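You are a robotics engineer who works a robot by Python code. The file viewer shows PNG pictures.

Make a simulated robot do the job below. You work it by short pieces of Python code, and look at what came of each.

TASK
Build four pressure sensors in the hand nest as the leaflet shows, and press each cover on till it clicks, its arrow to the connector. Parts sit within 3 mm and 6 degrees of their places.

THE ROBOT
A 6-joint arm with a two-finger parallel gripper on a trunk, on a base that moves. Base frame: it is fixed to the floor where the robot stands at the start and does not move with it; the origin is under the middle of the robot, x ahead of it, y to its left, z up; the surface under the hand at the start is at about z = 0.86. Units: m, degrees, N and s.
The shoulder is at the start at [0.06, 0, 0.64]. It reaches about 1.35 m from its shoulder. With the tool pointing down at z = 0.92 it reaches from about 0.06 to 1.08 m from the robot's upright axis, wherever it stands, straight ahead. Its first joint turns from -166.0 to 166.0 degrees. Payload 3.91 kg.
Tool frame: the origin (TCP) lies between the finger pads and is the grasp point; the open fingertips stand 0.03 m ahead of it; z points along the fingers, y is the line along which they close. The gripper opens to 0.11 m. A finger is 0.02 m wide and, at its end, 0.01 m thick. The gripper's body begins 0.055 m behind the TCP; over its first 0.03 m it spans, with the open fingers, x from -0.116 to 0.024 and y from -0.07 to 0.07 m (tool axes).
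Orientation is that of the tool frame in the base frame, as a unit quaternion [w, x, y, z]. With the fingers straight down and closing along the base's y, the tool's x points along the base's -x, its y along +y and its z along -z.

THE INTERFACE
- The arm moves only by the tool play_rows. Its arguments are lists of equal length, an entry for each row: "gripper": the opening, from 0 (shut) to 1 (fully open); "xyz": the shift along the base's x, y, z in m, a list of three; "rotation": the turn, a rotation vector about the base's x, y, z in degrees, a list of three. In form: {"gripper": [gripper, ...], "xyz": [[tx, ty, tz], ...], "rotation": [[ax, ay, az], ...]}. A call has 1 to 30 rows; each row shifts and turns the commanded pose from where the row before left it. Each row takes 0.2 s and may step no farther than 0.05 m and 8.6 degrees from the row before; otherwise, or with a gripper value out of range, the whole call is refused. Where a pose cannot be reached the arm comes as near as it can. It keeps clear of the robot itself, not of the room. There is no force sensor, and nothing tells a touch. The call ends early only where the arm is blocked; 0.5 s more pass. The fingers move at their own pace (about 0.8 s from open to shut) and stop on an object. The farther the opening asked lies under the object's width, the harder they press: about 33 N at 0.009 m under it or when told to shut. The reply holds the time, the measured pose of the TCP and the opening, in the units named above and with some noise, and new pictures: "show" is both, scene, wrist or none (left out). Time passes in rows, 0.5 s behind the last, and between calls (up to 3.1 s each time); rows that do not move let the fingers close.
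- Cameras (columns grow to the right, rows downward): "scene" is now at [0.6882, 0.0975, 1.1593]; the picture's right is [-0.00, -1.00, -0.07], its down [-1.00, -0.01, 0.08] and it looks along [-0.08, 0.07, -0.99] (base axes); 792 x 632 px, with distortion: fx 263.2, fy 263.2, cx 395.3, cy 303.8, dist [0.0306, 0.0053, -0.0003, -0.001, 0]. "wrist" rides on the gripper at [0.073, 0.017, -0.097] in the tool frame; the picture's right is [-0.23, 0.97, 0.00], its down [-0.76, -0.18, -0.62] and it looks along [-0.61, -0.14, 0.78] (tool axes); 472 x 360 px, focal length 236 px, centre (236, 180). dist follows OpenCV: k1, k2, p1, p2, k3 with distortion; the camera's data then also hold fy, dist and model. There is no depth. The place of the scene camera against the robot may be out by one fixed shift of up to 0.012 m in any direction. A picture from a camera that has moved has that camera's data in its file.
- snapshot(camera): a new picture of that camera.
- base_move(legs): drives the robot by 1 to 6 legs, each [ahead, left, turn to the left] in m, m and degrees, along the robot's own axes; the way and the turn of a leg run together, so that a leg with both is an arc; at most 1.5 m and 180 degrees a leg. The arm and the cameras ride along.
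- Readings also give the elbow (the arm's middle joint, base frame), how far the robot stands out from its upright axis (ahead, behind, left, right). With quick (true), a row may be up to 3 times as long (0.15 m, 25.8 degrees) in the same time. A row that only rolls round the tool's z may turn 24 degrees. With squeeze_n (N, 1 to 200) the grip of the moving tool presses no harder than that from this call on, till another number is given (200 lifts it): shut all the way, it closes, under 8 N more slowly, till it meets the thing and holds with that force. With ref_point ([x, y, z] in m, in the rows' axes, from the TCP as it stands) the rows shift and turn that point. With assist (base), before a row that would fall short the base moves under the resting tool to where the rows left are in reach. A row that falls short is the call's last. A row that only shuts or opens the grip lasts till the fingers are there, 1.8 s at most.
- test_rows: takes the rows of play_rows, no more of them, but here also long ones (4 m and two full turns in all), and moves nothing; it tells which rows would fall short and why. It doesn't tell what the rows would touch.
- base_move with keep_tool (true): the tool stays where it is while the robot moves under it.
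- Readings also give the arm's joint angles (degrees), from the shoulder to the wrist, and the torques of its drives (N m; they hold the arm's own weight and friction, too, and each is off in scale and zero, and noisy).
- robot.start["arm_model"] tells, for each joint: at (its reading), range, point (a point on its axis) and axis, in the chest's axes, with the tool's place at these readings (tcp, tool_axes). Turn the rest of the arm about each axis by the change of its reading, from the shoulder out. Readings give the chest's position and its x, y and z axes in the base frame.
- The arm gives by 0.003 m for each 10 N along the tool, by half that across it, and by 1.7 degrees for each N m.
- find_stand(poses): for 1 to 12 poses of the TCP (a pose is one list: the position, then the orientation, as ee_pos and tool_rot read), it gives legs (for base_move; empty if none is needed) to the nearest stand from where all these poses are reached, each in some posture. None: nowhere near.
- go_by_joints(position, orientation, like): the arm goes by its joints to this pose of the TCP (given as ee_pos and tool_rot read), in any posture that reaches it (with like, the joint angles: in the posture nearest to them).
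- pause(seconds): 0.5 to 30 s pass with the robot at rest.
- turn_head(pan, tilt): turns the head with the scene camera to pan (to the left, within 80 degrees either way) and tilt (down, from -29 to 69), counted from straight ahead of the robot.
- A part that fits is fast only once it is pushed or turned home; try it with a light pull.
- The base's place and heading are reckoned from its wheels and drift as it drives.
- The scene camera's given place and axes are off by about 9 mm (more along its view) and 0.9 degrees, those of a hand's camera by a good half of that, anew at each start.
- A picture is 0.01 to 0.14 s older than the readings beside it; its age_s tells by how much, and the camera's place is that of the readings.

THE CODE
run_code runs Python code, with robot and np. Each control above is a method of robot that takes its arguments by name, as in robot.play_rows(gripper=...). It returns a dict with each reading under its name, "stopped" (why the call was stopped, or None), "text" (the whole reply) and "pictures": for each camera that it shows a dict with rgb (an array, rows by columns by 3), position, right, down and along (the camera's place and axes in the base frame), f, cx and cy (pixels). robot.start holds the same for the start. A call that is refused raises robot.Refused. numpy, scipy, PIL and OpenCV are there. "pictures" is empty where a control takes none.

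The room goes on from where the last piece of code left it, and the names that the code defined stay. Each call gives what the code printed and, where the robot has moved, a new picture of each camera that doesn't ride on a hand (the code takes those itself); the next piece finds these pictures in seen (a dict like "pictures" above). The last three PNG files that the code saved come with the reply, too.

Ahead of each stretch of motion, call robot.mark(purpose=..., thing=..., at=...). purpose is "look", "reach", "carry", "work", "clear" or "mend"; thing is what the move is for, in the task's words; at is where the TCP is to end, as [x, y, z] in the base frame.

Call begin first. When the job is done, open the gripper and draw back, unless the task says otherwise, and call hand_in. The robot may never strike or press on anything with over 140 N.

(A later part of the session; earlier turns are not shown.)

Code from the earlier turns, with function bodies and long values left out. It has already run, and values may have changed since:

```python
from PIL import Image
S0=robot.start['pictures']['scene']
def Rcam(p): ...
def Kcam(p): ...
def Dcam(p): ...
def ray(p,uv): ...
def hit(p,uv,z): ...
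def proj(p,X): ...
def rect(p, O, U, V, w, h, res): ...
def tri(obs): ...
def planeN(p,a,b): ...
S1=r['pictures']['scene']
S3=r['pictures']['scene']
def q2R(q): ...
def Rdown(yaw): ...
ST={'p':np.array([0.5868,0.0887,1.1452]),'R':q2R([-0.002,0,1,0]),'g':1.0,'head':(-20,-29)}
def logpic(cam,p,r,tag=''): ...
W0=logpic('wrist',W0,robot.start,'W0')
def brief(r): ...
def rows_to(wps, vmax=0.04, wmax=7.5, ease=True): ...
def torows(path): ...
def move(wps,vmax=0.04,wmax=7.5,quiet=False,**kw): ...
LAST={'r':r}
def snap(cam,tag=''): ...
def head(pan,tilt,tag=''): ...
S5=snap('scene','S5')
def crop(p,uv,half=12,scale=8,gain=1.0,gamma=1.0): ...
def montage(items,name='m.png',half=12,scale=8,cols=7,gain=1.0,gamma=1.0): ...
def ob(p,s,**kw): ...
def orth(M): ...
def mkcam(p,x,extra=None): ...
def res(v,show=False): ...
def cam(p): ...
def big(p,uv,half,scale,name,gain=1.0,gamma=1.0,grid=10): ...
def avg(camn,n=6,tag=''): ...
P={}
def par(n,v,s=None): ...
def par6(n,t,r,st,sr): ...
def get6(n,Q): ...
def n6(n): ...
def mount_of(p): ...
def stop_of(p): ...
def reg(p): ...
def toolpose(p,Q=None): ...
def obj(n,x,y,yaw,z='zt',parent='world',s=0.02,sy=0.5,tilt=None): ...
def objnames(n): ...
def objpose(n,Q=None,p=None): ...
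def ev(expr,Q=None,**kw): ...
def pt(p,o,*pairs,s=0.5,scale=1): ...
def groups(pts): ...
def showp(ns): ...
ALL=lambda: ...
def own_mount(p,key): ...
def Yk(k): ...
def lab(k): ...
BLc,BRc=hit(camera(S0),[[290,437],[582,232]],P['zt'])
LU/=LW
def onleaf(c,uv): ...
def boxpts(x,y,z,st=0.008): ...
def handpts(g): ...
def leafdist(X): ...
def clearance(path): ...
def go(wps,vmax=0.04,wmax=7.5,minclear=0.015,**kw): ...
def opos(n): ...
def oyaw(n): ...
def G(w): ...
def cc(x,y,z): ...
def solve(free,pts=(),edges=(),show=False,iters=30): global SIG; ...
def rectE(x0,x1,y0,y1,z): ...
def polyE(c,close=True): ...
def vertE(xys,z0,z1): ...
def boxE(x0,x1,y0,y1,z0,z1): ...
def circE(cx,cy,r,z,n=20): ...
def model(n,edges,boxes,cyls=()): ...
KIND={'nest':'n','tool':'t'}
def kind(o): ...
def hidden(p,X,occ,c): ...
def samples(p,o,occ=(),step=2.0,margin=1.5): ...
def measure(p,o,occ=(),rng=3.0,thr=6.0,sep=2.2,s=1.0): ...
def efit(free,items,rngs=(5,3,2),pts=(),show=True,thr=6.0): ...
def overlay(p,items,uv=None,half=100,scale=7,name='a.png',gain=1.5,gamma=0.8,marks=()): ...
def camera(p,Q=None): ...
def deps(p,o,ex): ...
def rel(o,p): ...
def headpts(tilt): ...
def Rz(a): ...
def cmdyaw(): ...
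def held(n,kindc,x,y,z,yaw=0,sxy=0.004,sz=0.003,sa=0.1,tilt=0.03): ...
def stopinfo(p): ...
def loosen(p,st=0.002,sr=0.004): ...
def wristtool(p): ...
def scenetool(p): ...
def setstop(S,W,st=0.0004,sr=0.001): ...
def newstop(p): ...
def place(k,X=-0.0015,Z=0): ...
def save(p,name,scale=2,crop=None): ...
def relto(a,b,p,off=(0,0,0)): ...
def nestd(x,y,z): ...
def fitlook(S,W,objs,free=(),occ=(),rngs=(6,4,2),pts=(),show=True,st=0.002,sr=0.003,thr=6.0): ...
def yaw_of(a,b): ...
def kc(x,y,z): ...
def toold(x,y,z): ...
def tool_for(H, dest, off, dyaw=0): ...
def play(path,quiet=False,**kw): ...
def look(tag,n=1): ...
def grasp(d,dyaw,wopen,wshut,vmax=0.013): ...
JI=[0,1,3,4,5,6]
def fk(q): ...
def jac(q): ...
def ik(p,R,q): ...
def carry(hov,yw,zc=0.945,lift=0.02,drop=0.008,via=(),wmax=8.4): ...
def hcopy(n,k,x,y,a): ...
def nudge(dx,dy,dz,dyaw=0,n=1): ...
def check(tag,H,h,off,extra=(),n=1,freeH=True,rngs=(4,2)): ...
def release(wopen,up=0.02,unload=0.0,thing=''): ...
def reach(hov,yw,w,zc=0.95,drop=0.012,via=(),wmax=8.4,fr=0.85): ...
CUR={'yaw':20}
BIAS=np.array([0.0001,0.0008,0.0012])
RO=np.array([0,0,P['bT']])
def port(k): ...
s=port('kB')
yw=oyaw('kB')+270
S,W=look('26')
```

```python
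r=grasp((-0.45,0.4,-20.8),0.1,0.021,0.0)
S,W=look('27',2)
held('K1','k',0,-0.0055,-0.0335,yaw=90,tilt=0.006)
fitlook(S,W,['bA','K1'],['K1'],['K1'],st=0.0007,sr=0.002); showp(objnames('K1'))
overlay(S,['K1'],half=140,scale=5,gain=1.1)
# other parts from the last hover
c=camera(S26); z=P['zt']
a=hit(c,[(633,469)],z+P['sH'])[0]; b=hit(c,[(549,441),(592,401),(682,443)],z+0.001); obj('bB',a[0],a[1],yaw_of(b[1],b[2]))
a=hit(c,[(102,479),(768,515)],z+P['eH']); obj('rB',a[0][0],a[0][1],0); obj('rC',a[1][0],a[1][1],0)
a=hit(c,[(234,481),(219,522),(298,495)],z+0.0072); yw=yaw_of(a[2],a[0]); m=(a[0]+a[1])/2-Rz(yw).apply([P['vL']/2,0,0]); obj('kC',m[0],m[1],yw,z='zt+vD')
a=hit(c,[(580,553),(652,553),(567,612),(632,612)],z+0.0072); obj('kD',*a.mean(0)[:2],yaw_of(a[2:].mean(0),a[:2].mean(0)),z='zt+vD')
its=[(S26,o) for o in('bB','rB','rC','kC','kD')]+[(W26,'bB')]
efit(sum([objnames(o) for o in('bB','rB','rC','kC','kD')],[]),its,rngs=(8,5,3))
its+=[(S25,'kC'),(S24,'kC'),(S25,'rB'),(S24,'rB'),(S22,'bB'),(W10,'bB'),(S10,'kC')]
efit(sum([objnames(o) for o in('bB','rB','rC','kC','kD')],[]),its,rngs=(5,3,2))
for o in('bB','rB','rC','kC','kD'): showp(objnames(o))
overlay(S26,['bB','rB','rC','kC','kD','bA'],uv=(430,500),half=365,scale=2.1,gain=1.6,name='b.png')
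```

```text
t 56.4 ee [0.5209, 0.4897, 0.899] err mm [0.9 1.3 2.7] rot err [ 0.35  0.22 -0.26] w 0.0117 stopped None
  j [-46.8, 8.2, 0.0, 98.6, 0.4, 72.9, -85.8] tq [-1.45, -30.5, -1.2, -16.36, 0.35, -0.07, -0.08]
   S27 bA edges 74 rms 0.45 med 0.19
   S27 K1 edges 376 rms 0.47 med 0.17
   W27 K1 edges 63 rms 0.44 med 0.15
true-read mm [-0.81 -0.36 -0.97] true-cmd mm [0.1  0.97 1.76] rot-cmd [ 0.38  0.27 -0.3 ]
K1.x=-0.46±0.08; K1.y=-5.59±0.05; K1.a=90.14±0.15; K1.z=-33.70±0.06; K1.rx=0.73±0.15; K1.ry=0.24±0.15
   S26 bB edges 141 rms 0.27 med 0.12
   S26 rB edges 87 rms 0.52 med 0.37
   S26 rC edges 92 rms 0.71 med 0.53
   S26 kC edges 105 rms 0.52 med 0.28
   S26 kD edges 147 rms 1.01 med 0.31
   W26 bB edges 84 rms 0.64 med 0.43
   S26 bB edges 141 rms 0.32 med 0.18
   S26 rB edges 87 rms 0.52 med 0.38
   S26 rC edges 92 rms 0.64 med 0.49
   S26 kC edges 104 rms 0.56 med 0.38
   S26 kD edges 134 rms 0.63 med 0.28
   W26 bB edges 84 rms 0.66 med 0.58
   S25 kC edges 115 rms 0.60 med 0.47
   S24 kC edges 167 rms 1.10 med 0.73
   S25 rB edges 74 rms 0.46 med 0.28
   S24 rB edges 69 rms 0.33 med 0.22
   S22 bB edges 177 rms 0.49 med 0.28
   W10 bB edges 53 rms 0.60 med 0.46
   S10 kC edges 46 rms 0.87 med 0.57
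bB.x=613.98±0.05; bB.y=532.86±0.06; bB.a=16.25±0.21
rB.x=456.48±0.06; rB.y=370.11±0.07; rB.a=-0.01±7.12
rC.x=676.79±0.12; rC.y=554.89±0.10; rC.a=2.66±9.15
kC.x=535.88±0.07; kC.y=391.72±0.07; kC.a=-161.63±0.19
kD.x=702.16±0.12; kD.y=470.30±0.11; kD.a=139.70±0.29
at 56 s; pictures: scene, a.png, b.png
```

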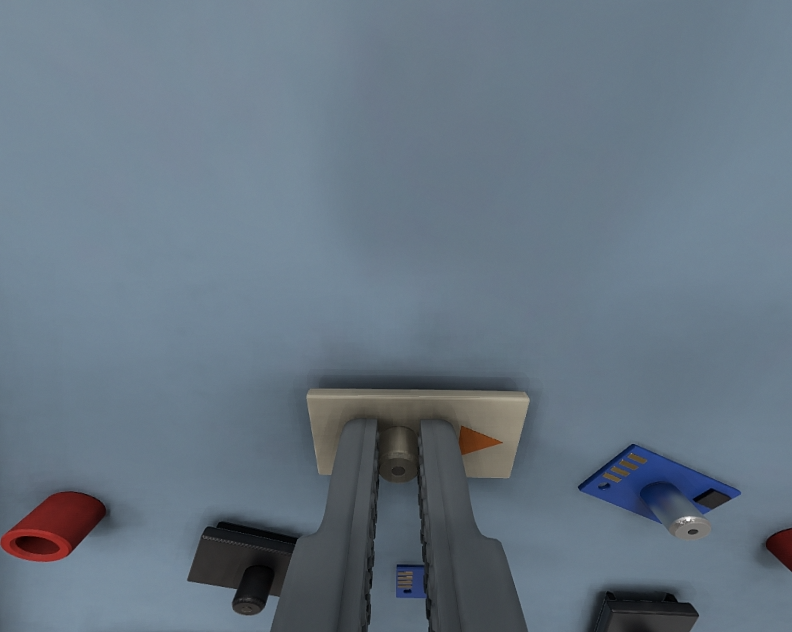

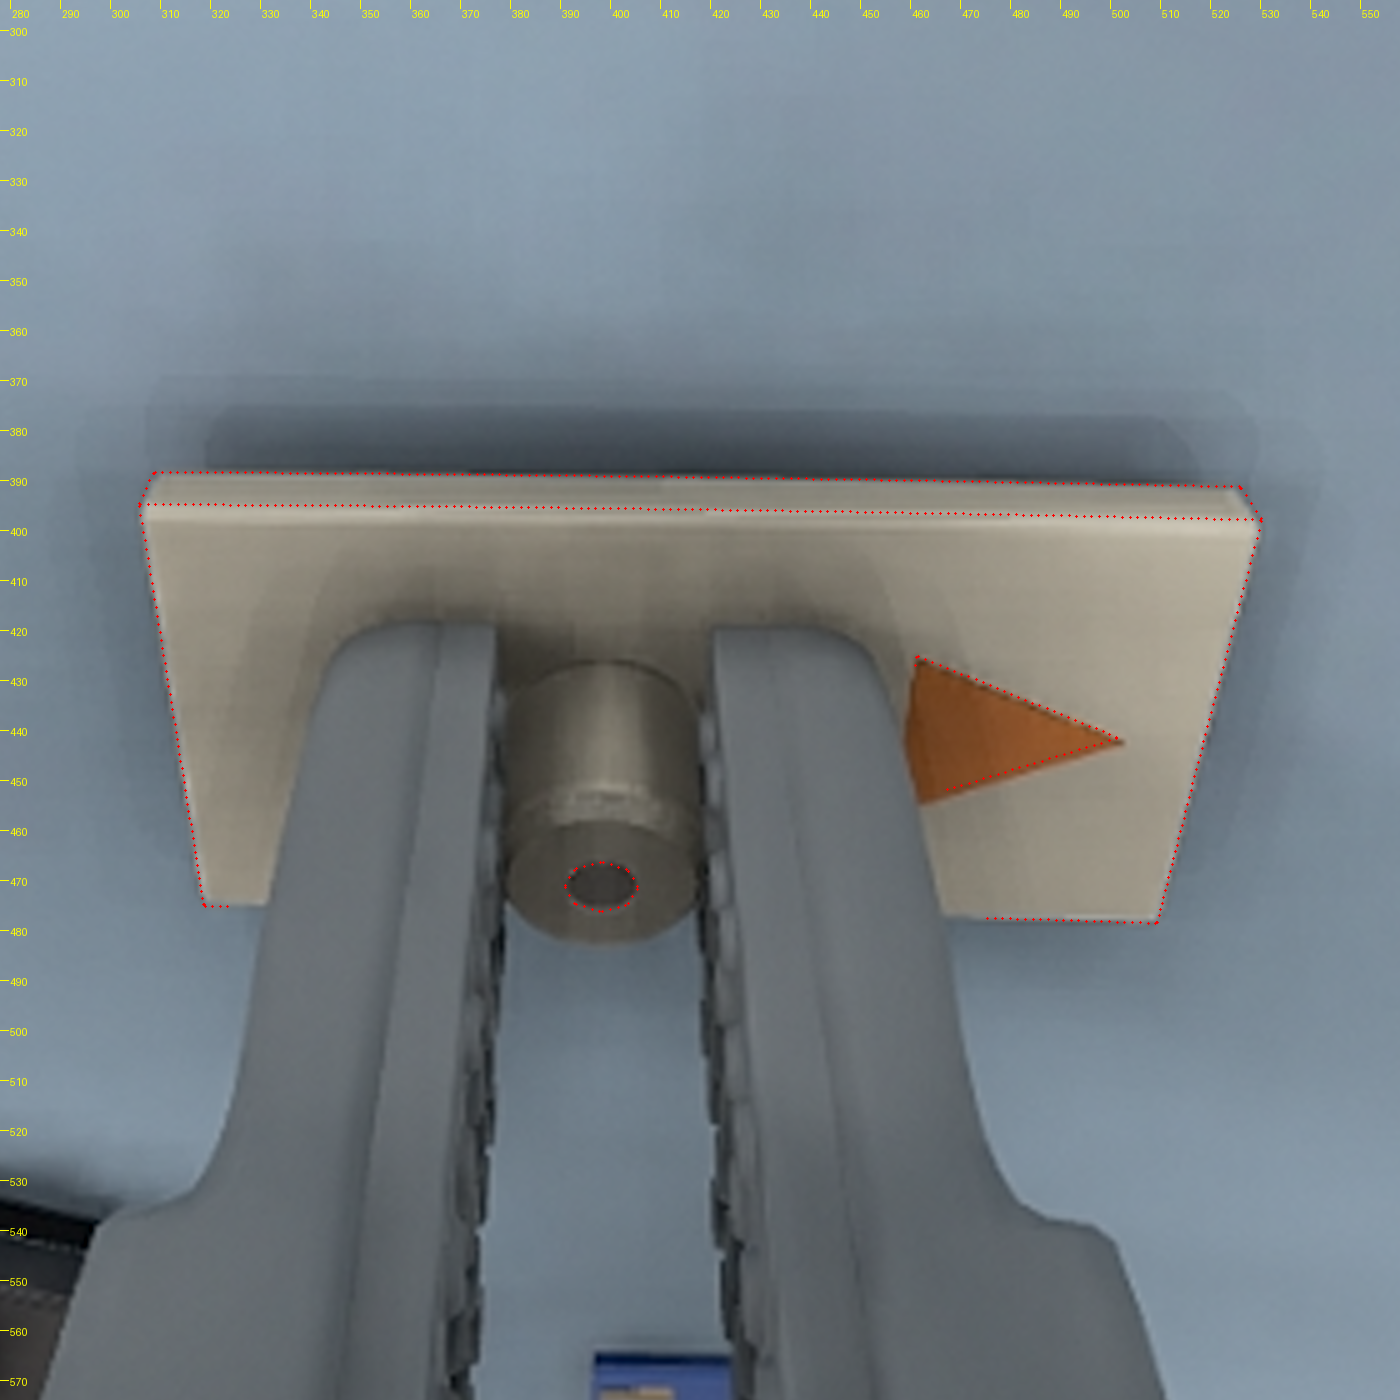

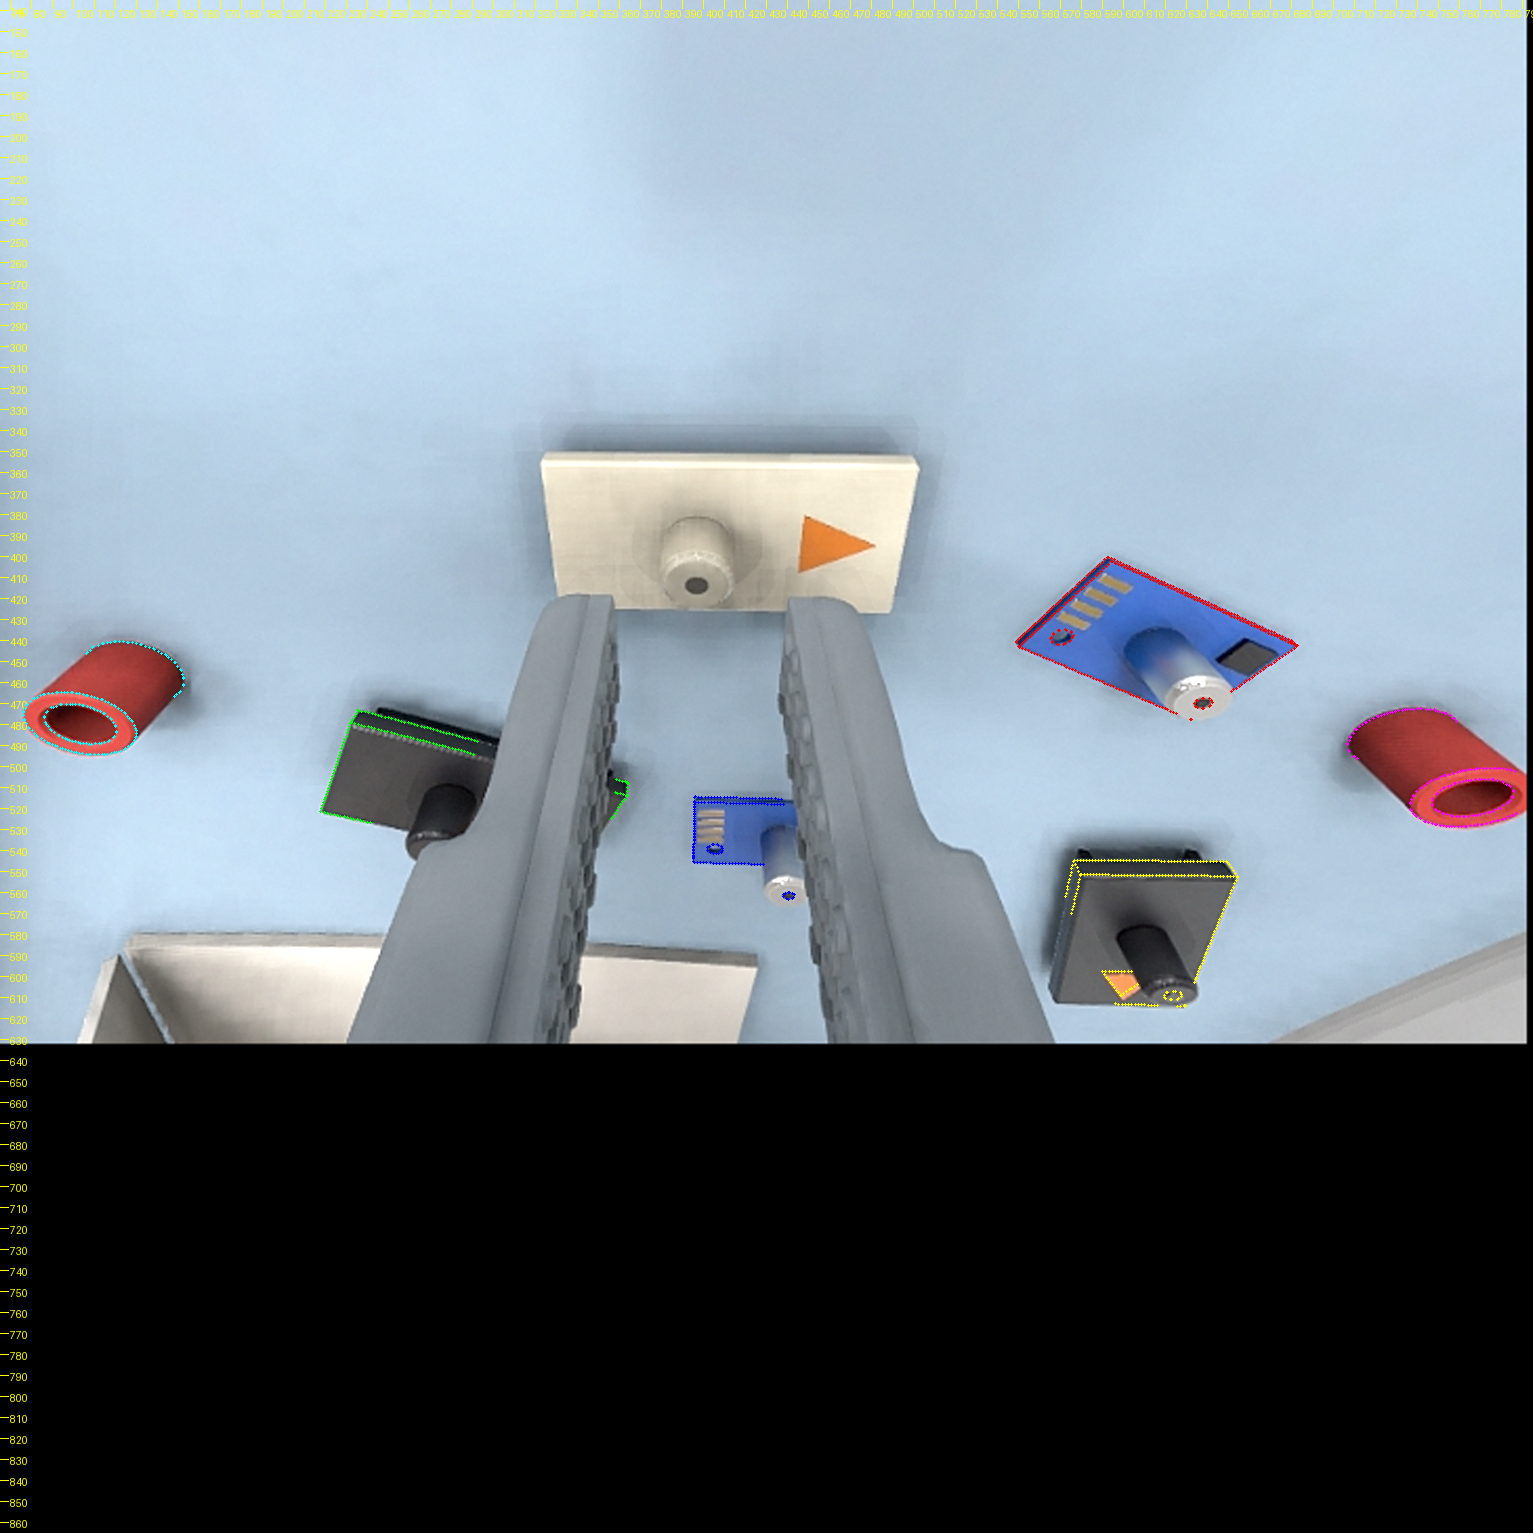

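```python
KO=np.array([0,0,P['hH']])
def carry2(hov,y0,y1,mid,zc=0.945,lift=0.018,drop=0.008,wmax=8.4,dry=False,minclear=0.015):
    # mid: list of (x,y,z,yaw) on the way, yaws unwrapped
    p0=ST['p'].copy(); g=ST['g']
    w=[(p0+[0,0,lift],ST['R'],g,0.02)]+[(m[:3],Rdown(m[3]),g) for m in mid]+[(hov+[0,0,drop],Rdown(y1),g,0.02),(hov,Rdown(y1),g,0.008)]
    if dry: path=rows_to(w,wmax=wmax); return len(path),clearance(path)
    r=go(w,wmax=wmax,minclear=minclear); CUR['yaw']=y1; return r
fin,yw=tool_for('K1','h1',KO); print(fin,yw)
hov=fin+[0,0,0.0085]-BIAS; p0=ST['p']
mid=[(p0[0]-0.02,p0[1]-0.005,0.948,118),(0.42,0.455,0.955,50),(0.36,0.42,0.955,-15),(hov[0],hov[1]+0.004,0.951,yw+8)]
print(carry2(hov,132.6,yw,mid,dry=True))
robot.mark(purpose="carry",thing="cream cover onto housing 1",at=list(fin))
r=carry2(hov,132.6,yw,mid)
S,W=look('28',2)
fitlook(S,W,['nest','h1','K1','c1'],['K1','h1'],['h1','K1','nest','c1'],rngs=(5,3,2))
showp(objnames('K1')+objnames('h1')); print(relto('K1','h1',S,KO))
overlay(S,[('K1',['h1']),('h1',['K1','nest','c1']),('nest',['h1','K1','c1']),('c1',['h1','K1'])],uv=(450,410),half=170,scale=4.5,gain=1.3)
overlay(W,[('K1',['h1']),('h1',['K1','nest','c1']),('nest',['h1','K1','c1']),('c1',['h1','K1'])],uv=(225,130),half=90,scale=8,gain=1.3,name='b.png')
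```

```text
[0.34306408 0.39477399 0.92878474] -69.90573071760846
(28, np.float64(0.06951011063255577))
rows 28 leaflet clearance 0.070
t 62.4 ee [0.3428, 0.3954, 0.9369] err mm [-0.2  1.4  0.8] rot err [-0.38 -0.15 -0.14] w 0.0117 stopped None
  j [-54.6, -10.0, 0.0, 114.0, -0.3, 76.2, 124.6] tq [-1.36, -12.51, -0.99, -16.68, -0.01, 0.0, -0.05]
   S28 nest edges 547 rms 0.33 med 0.19
   S28 h1 edges 154 rms 0.59 med 0.32
   S28 K1 edges 358 rms 0.72 med 0.50
   S28 c1 edges 90 rms 0.55 med 0.28
   W28 nest edges 84 rms 0.31 med 0.28
   W28 h1 edges 108 rms 0.49 med 0.32
   W28 K1 edges 63 rms 0.49 med 0.41
   W28 c1 edges 39 rms 0.49 med 0.34
true-read mm [ 0.61 -0.41 -0.05] true-cmd mm [0.45 1.01 0.77] rot-cmd [-0.41  0.12  0.03]
K1.x=-0.55±0.08; K1.y=-5.61±0.05; K1.a=89.96±0.16; K1.z=-33.71±0.07; K1.rx=0.09±0.16; K1.ry=0.34±0.17; h1.x=-1.93±0.08; h1.y=120.09±0.07; h1.a=-0.58±0.11
(array([0.48, 0.31, 8.08]), array([-0.26,  0.6 ,  0.51]))
at 62 s; pictures: scene, a.png, b.png
```

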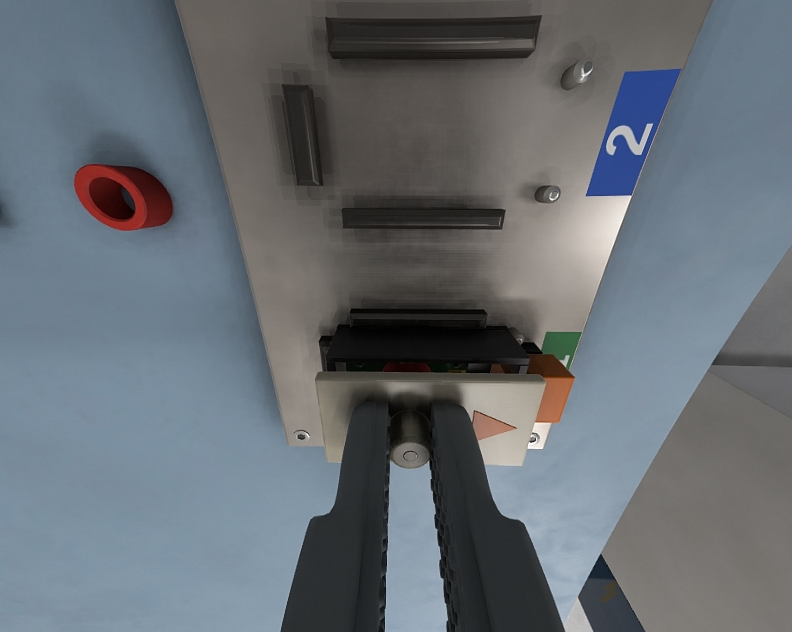

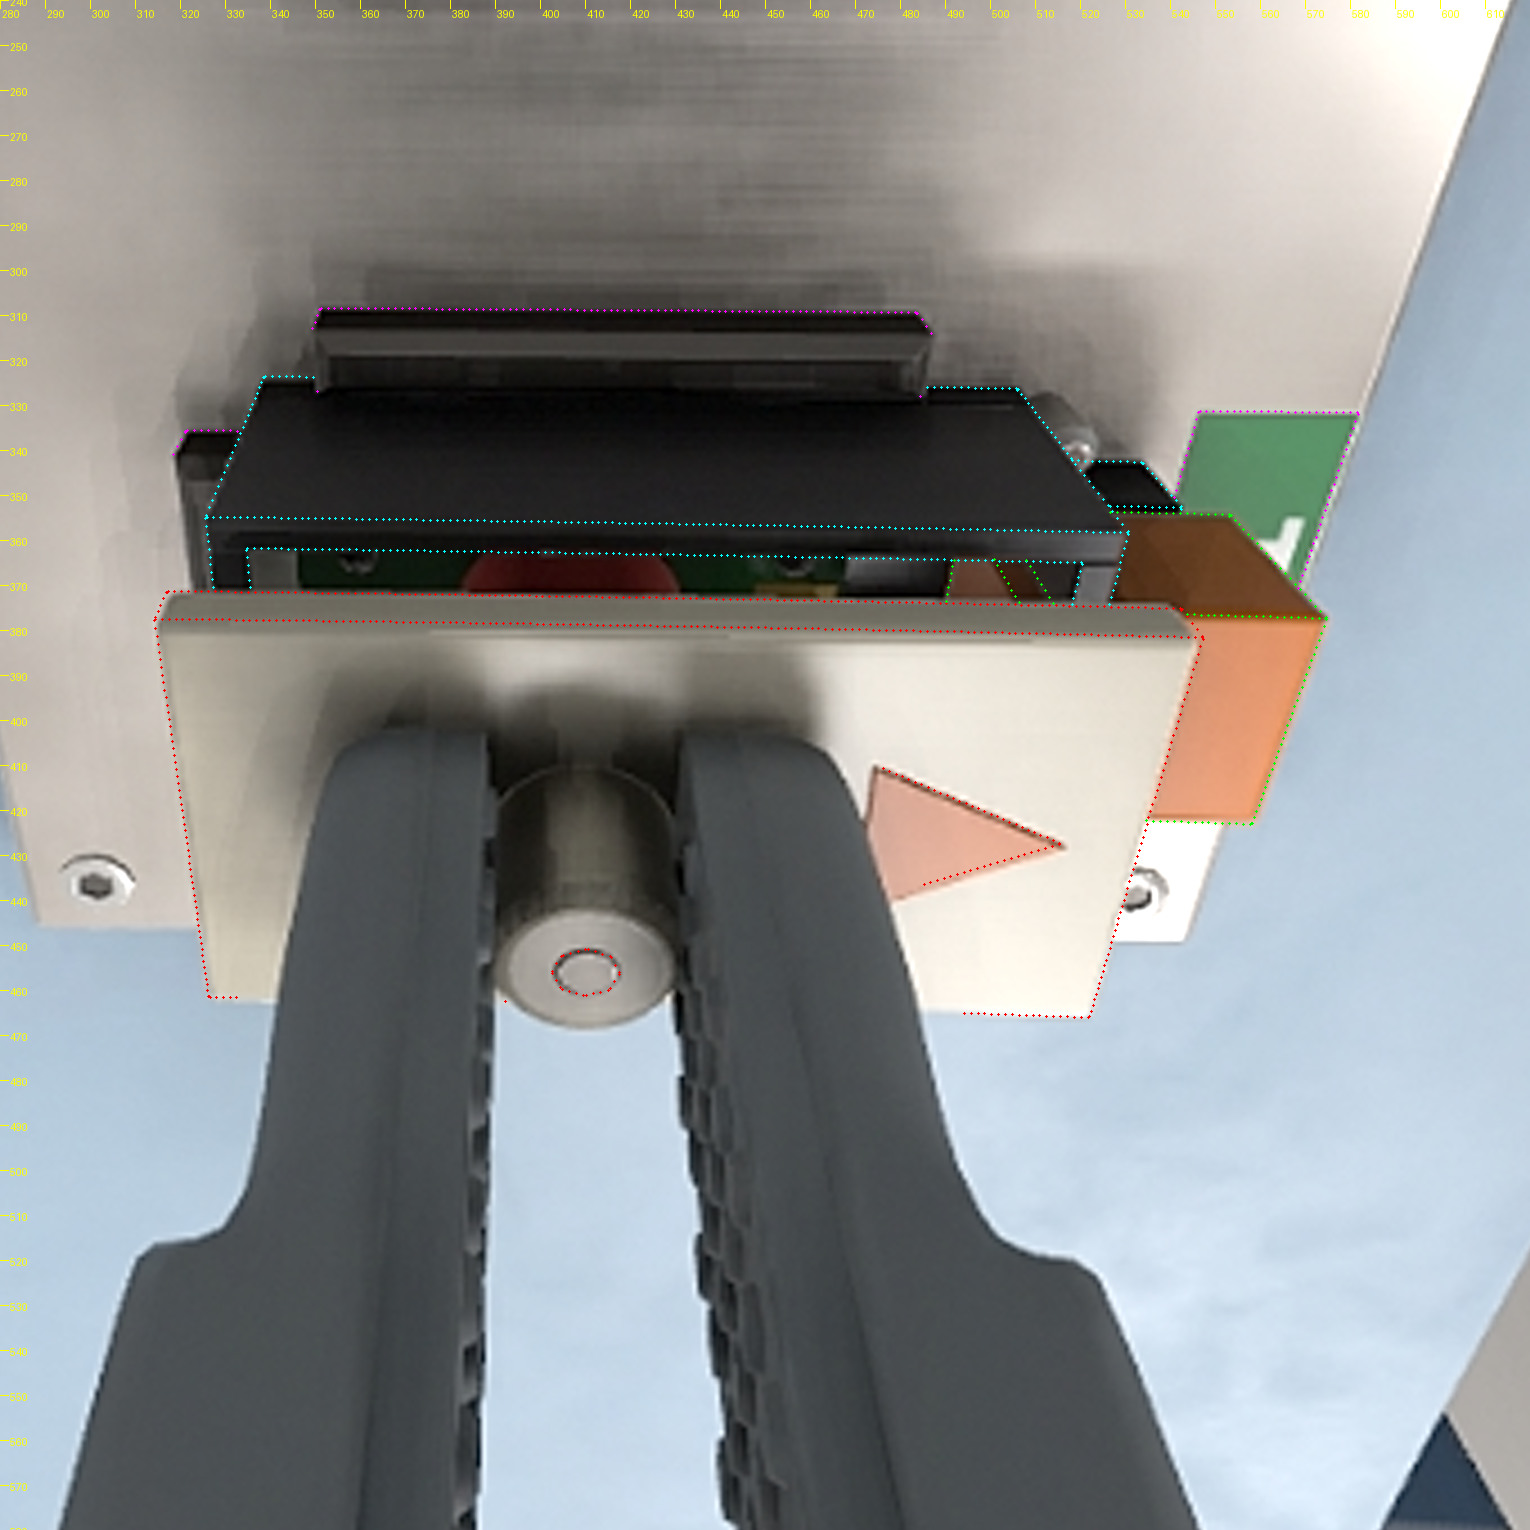

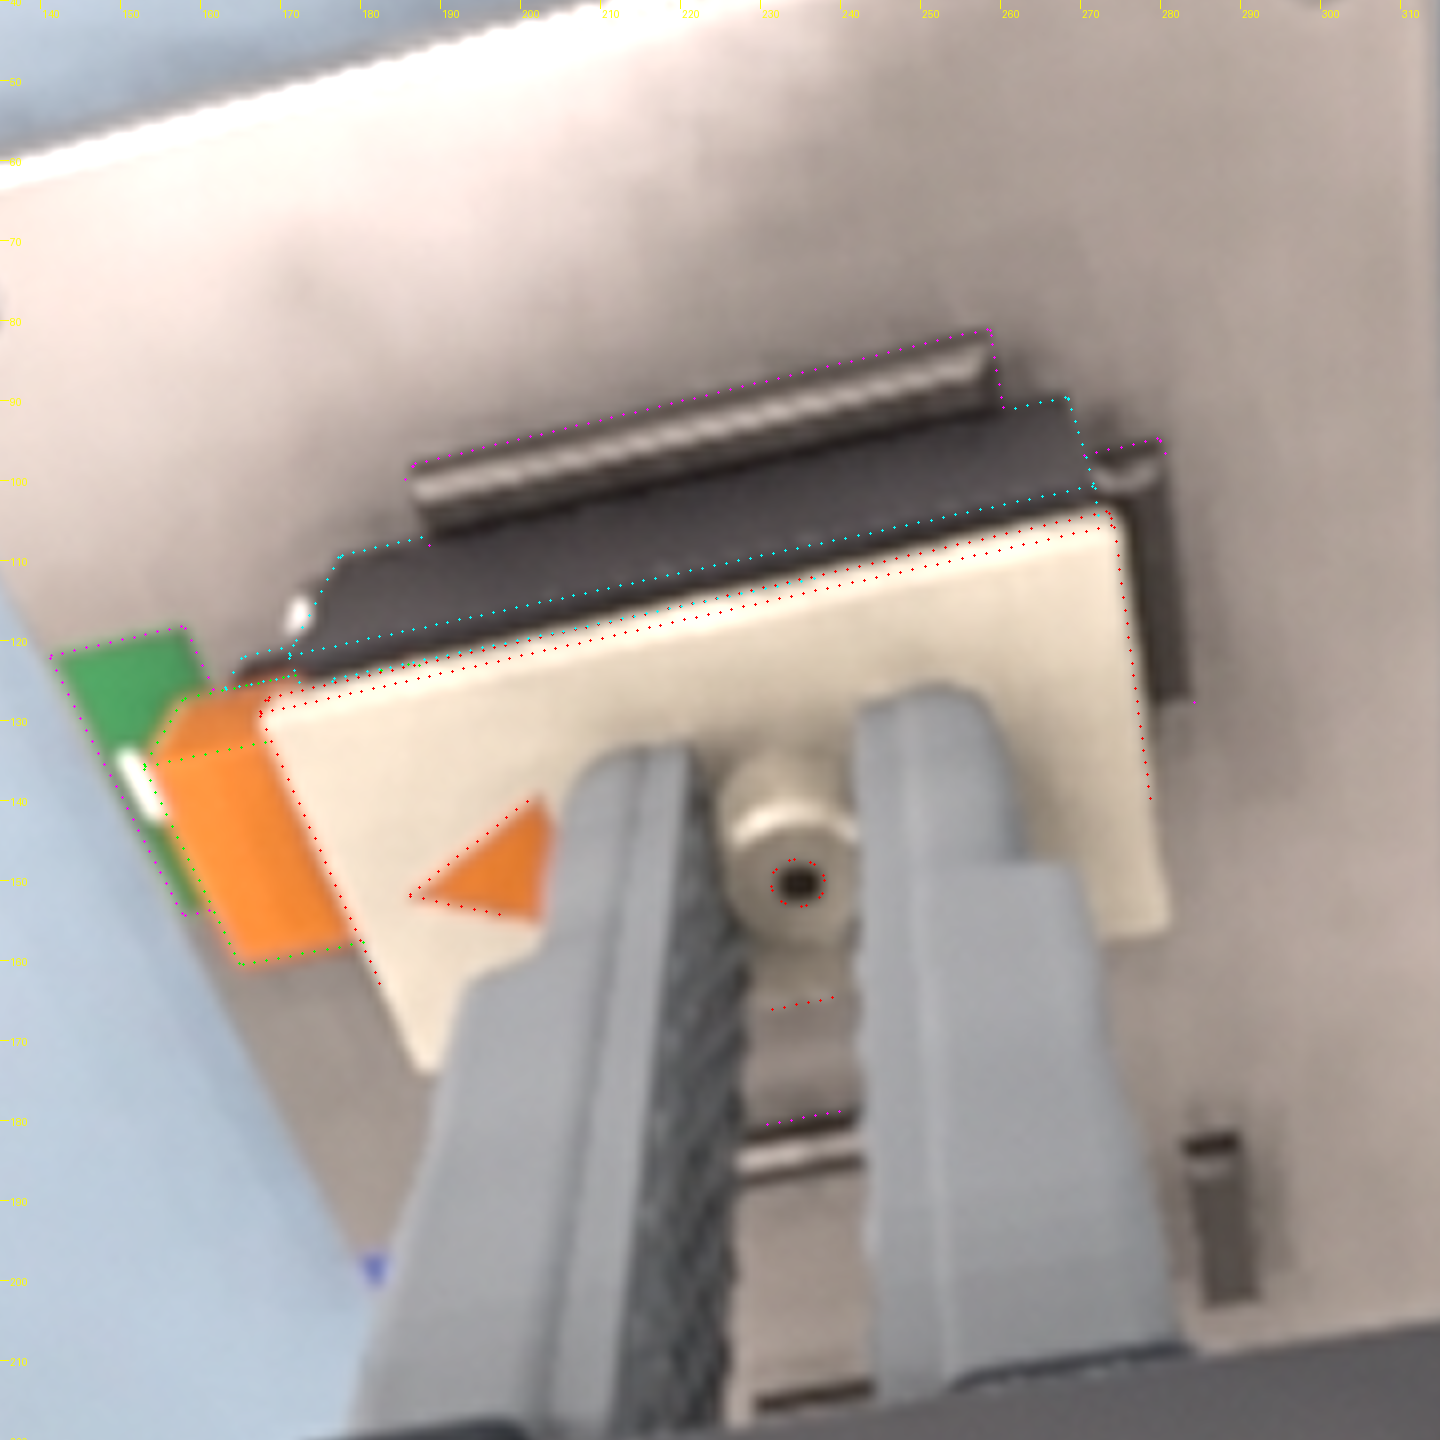

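```python
p0=ST['p'].copy(); R=Rdown(cmdyaw()-0.4)
r=play([(p0+nestd(-0.4,-0.3,z),R,ST['g']) for z in(-2,-4,-6)])
S,W,e=check('29','K1','h1',KO,['c1'])
```

```text
t 63.4 ee [0.3424, 0.3957, 0.9318] err mm [-0.3  2.1  1.7] rot err [-0.41  0.01 -0.16] w 0.0117 stopped None
  j [-54.6, -9.9, 0.0, 114.5, -0.3, 75.6, 125.1] tq [-1.28, -12.87, -0.96, -16.85, 0.09, 0.0, -0.04]
true-read mm [ 0.62 -0.72 -0.79] true-cmd mm [0.33 1.43 0.92] rot-cmd [-0.39  0.23 -0.07]
K1.x=-0.53±0.08; K1.y=-5.59±0.05; K1.a=89.95±0.15; K1.z=-33.76±0.07; K1.rx=0.13±0.16; K1.ry=0.40±0.16; h1.x=-1.91±0.09; h1.y=120.10±0.07; h1.a=-0.33±0.15
REL (array([0.06, 0.49, 2.2 ]), array([-0.16,  0.75, -0.26]))
at 63 s; pictures: scene
```

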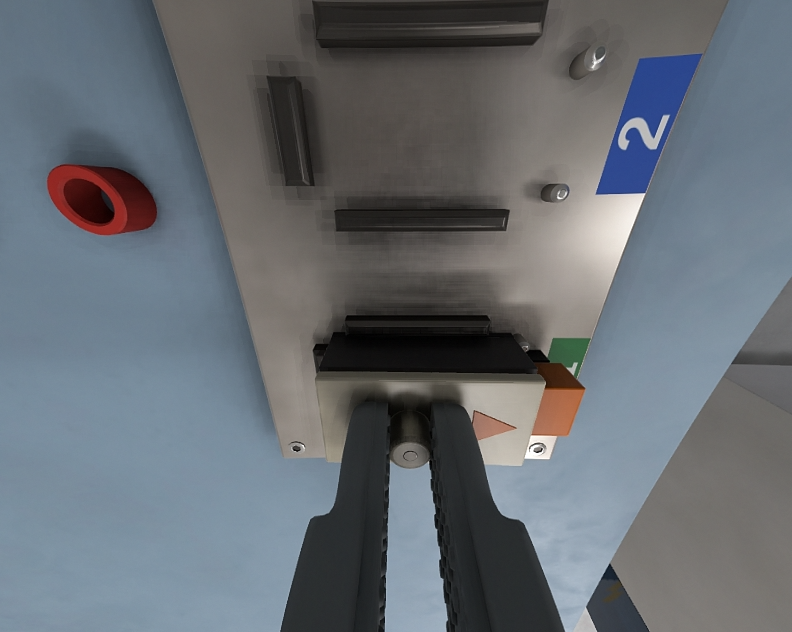

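```python
robot.mark(purpose="work",thing="press the cream cover on housing 1",at=list(ST['p']+[0,0,-0.003]))
TQ0=np.array(LAST['r']['joint torques'])
def force():
    r=LAST['r']; q=np.array(r['joint angles'])[JI]; J=jac(q)[:3]*180/np.pi; dt=(np.array(r['joint torques'])-TQ0)[JI]
    a=-J[2,[1,2]]; return float(a@dt[[1,2]]/(a@a))
r=nudge(0,-0.3,-5.2,0,n=2); print('F',force())
S,W,e=check('30','K1','h1',KO,['c1'])
```

```text
t 64.0 ee [0.3417, 0.3952, 0.9311] err mm [-1.1  1.9  6.2] rot err [-0.39 -0.15 -0.06] w 0.0117 stopped None
  j [-54.6, -9.9, 0.0, 114.7, -0.3, 75.4, 125.1] tq [0.01, -6.99, -0.7, -12.61, -0.1, 0.15, -0.05]
F 9.763129713569306
true-read mm [ 1.33 -0.58 -1.52] true-cmd mm [0.24 1.34 4.69] rot-cmd [-0.37  0.08 -0.07]
K1.x=-0.53±0.08; K1.y=-5.56±0.05; K1.a=90.00±0.15; K1.z=-33.74±0.07; K1.rx=0.08±0.16; K1.ry=0.32±0.16; h1.x=-1.98±0.10; h1.y=120.44±0.05; h1.a=-0.56±0.11
REL (array([ 0.13, -0.22,  0.77]), array([-0.24,  0.52,  0.02]))
at 64 s; pictures: scene
```

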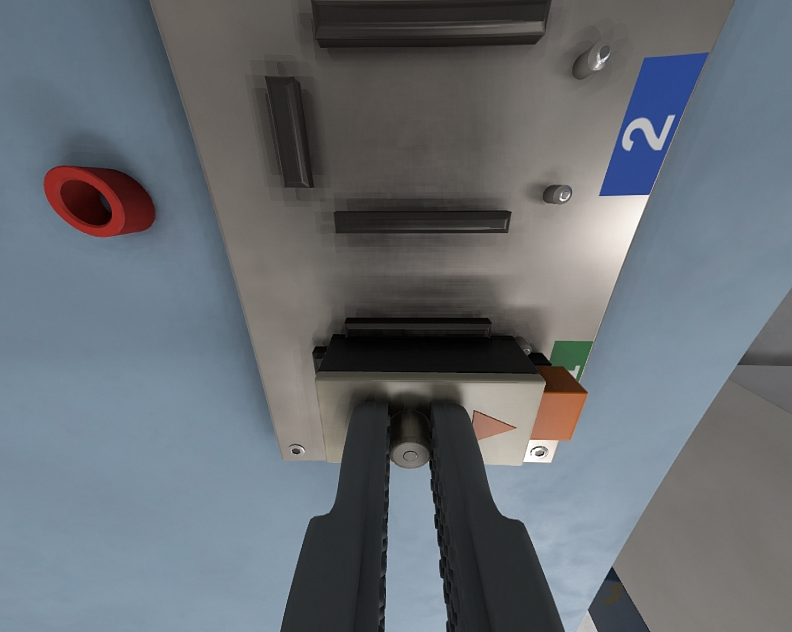

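```python
r=nudge(0,0,-7,0,n=3); print('F',force())
S,W,e=check('31','K1','h1',KO,['c1'])
```

```text
t 64.7 ee [0.3418, 0.3951, 0.9309] err mm [-1.   1.8 13. ] rot err [-0.07 -0.09 -0.16] w 0.0117 stopped None
  j [-54.5, -9.9, 0.0, 114.7, -0.2, 75.2, 124.9] tq [0.42, -0.91, -1.03, -5.75, -0.42, 0.27, -0.05]
F 22.37258995721983
true-read mm [ 1.05 -0.95 -1.47] true-cmd mm [ 0.05  0.88 11.55] rot-cmd [-0.04  0.06 -0.09]
K1.x=-0.58±0.08; K1.y=-5.59±0.05; K1.a=90.00±0.15; K1.z=-33.69±0.07; K1.rx=-0.11±0.16; K1.ry=0.34±0.17; h1.x=-2.18±0.10; h1.y=120.17±0.05; h1.a=-0.63±0.11
REL (array([ 0.06, -0.09,  0.66]), array([-0.13,  0.4 ,  0.07]))
at 65 s; pictures: scene
```

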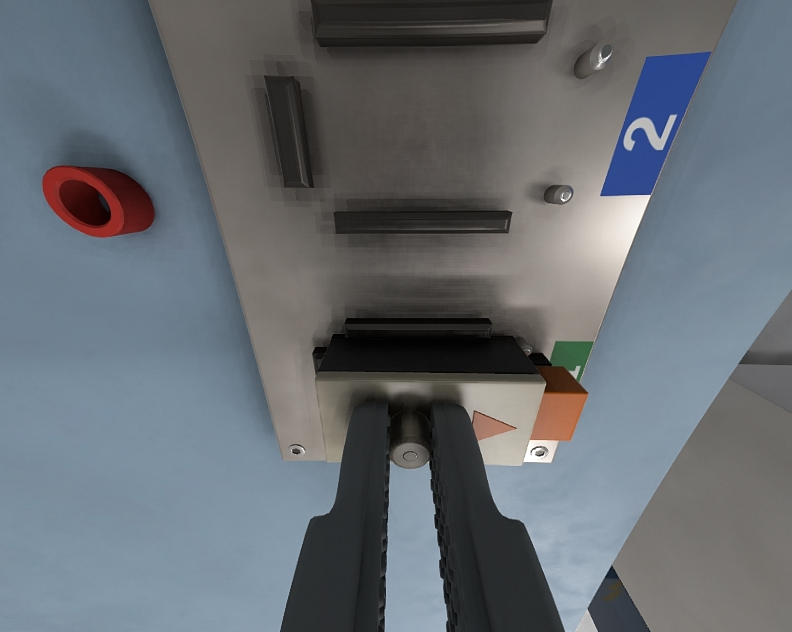

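```python
robot.mark(purpose="work",thing="light pull on the cream cover",at=list(ST['p']+[0,0,0.0137]))
r=nudge(0,0,13.7,0,n=3); print('F',force())
S,W=look('32')
KIND['hx']='h'; obj('hx',P['h1.x'],P['h1.y'],oyaw('h1'),z=(0.002,0.003),parent='nest',s=0.002,sy=0.03)
fitlook(S,W,['nest','hx','K1'],['K1','hx'],['hx','K1','nest','c1'],rngs=(6,4,2)); showp(objnames('hx')); print(relto('K1','hx',S,KO))
a=crop(S31,(450,390),150,4,1.5,0.8); b=crop(S,(450,390),150,4,1.5,0.8)
Image.fromarray(np.vstack([a[200:900],b[200:900]])).save('a.png')
```

```text
t 65.7 ee [0.3431, 0.3942, 0.9334] err mm [0.3 0.9 1.8] rot err [-0.25  0.04 -0.06] w 0.0117 stopped None
  j [-54.5, -9.9, 0.0, 114.5, -0.2, 75.7, 124.9] tq [-0.78, -13.83, -0.65, -17.96, -0.19, 0.17, -0.01]
F -2.023587507602822
   S32 nest edges 563 rms 0.33 med 0.23
   S32 hx edges 199 rms 0.41 med 0.19
   S32 K1 edges 375 rms 0.78 med 0.52
   W32 nest edges 86 rms 0.31 med 0.17
   W32 hx edges 76 rms 0.91 med 0.76
   W32 K1 edges 63 rms 0.53 med 0.44
true-read mm [ 0.68 -0.02 -1.63] true-cmd mm [0.98 0.91 0.19] rot-cmd [-0.3   0.28 -0.05]
hx.x=-1.56±0.10; hx.y=119.65±0.09; hx.a=-0.74±0.11; hx.z=3.38±0.12
(array([0.11, 0.01, 0.47]), array([-0.34,  0.52,  0.14]))
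at 66 s; pictures: scene, a.png
```

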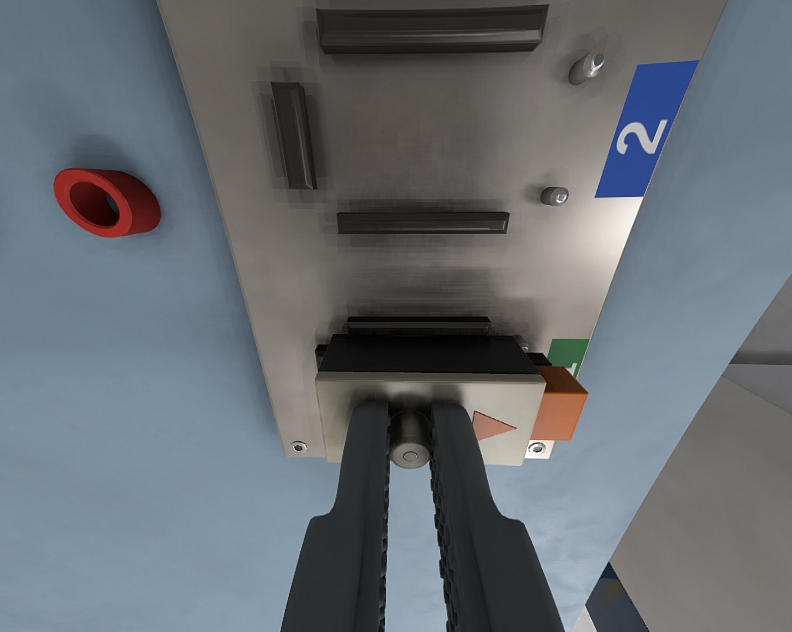

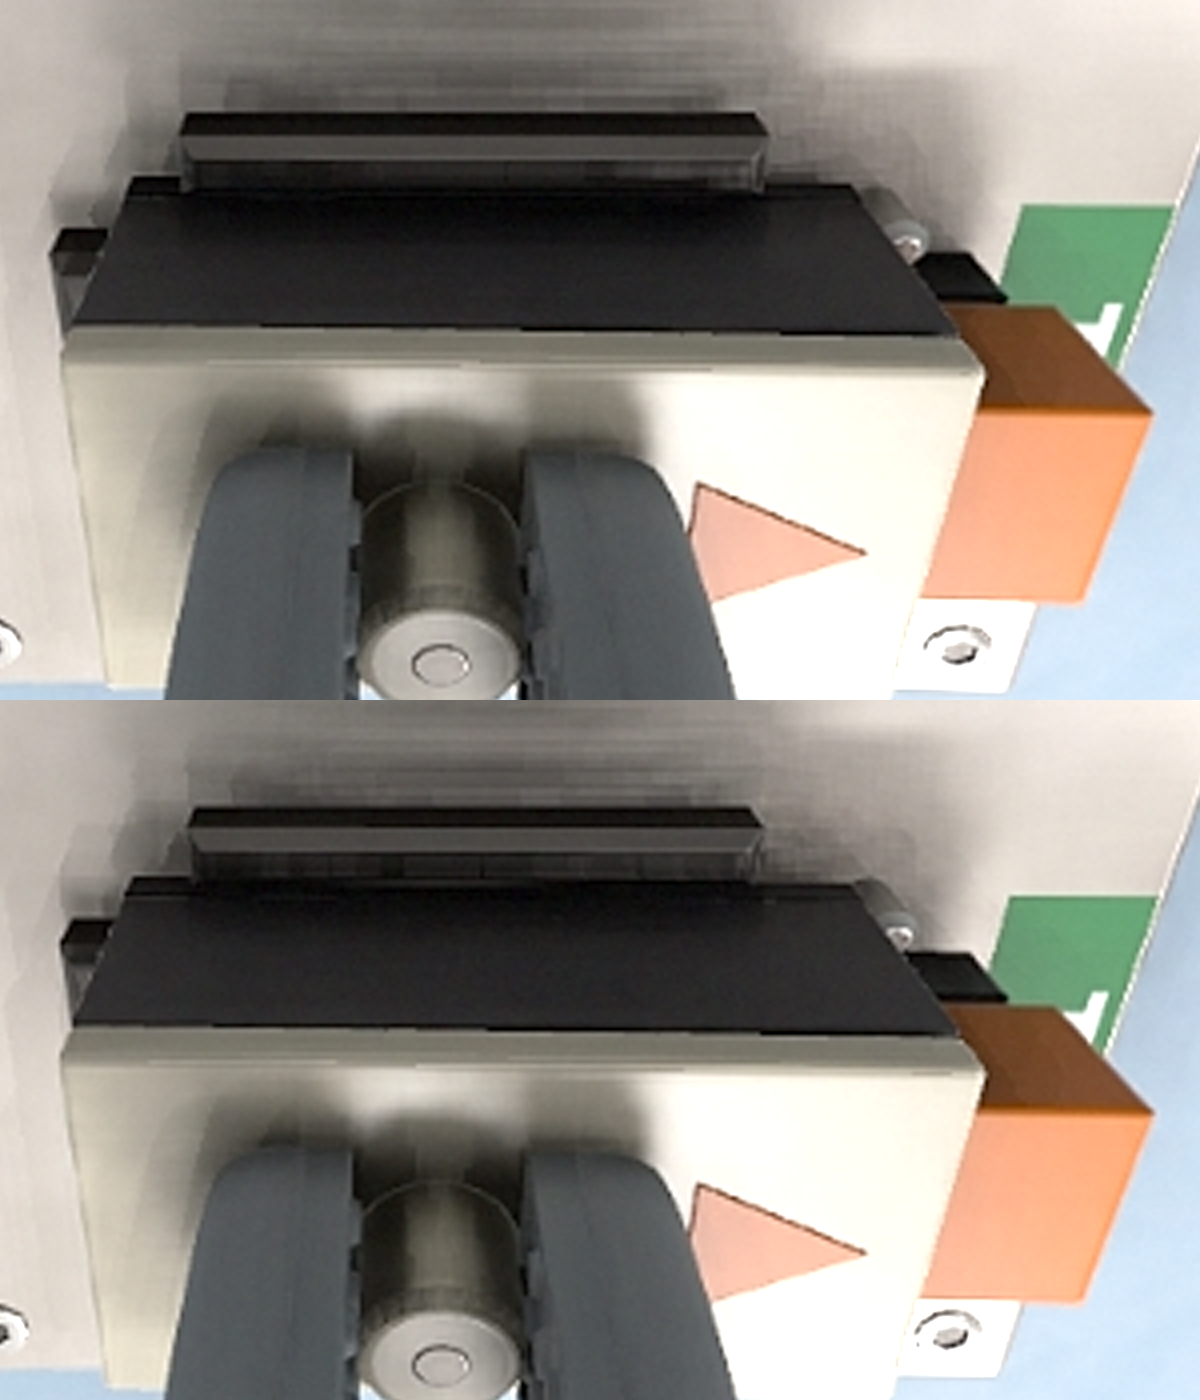

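```python
def nestxy(X): t,R=objpose('nest'); return np.round((np.array(X)-t)@R,3)
def camH(p):
    c=cam(p); return c
# floor line of the right wall, table edges
for p,uvs in ((S3,[(471,338),(535,476),(600,612)]),):
    X=hit(cam(p),uvs,0.0); print('floor',np.round(X,3),nestxy(X))
X=hit(camera(S5),[(487,522),(545,440)],0.0); print('floor5',np.round(X,3),nestxy(X))
X=hit(camera(S5),[(657,415),(791,265)],P['zt']); print('table right',np.round(X,3),nestxy(X))
X=hit(cam(S3),[(438,285),(589,631)],P['zt']); print('table right',np.round(X,3),nestxy(X))
X=hit(cam(S1),[(220,516),(670,241)],P['zt']); print('table back',np.round(X,3),nestxy(X))
X=hit(camera(S26),[(672,631),(791,580)],P['zt']); print('table back',np.round(X,3),nestxy(X))
X=hit(camera(S26),[(127,580),(426,590)],P['zt']); print('foot',np.round(X,3),(X-BLc)@LU,(X-BLc)@np.array([0.8009,0.5988,0]))
c=cam(S3); a=hit(c,[(473,402),(453.5,419.5),(441,363),(423,375)],P['zt']+0.021); print(a)
c=camera(S0); a=hit(c,[(689,175),(656,202.5),(643.5,124)],P['zt']+0.021); print(a)
yw=yaw_of(a[2],a[0]); m=(a[0]+a[1])/2-Rz(yw).apply([P['hL']/2,0,0]); obj('hD',m[0],m[1],yw)
efit(objnames('hD'),[(S0,'hD'),(W0,'hD')],rngs=(4,2)); showp(objnames('hD'))
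overlay(S0,['hD'],half=70,scale=7,gain=2)
h=opos('hD'); print('leaf coords',(h-BLc)@LU,(h-BLc)@np.array([0.8009,0.5988,0]),nestxy(h))
for y in (oyaw('hD'),oyaw('hD')+180): print(y,clearance([(h+[0,0,z],Rdown(y),G(0.05)) for z in (0.038,0.06,0.1,0.15)]))
```

```text
floor [[ 1.316 -0.834  0.   ]
 [ 0.649 -1.086  0.   ]
 [ 0.211 -1.253  0.   ]] [[ 0.494 -1.369 -0.873]
 [-0.219 -1.375 -0.873]
 [-0.688 -1.381 -0.873]]
floor5 [[-1.012 -1.593  0.   ]
 [-0.214 -1.378  0.   ]] [[-1.953 -1.279 -0.873]
 [-1.13  -1.353 -0.873]]
table right [[ 0.456 -0.326  0.86 ]
 [ 0.607 -0.273  0.86 ]] [[-0.139 -0.596 -0.013]
 [ 0.022 -0.598 -0.013]]
table right [[ 0.999 -0.133  0.86 ]
 [ 0.577 -0.284  0.86 ]] [[ 0.438 -0.601 -0.013]
 [-0.011 -0.598 -0.013]]
table back [[0.609 0.989 0.86 ]
 [0.944 0.057 0.86 ]] [[ 0.459  0.586 -0.013]
 [ 0.451 -0.404 -0.013]]
table back [[0.797 0.465 0.86 ]
 [0.77  0.542 0.86 ]] [[ 0.455  0.029 -0.013]
 [ 0.455  0.111 -0.013]]
foot [[0.502 0.26  0.86 ]
 [0.654 0.374 0.86 ]] [-0.00092465 -0.00191262] [0.00410714 0.1945662 ]
[[ 0.80003083 -0.16012769  0.88081043]
 [ 0.77649626 -0.12663332  0.88081043]
 [ 0.84948944 -0.11474708  0.88081043]
 [ 0.82975308 -0.08554099  0.88081043]]
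[[ 0.8021338  -0.15882199  0.88081043]
 [ 0.77768481 -0.13363747  0.88081043]
 [ 0.85133982 -0.11481378  0.88081043]]
   S0 hD edges 241 rms 0.43 med 0.20
   W0 hD edges 21 rms 0.57 med 0.22
hD.x=814.84±0.10; hD.y=-124.01±0.10; hD.a=-138.21±0.23
leaf coords 0.4938459363192912 0.025147824355899843 [ 0.268 -0.53  -0.013]
-138.20886116590898 0.0018760323842706636
41.791138834091015 5.541691583588193e-05
at 66 s; pictures: a.png
```

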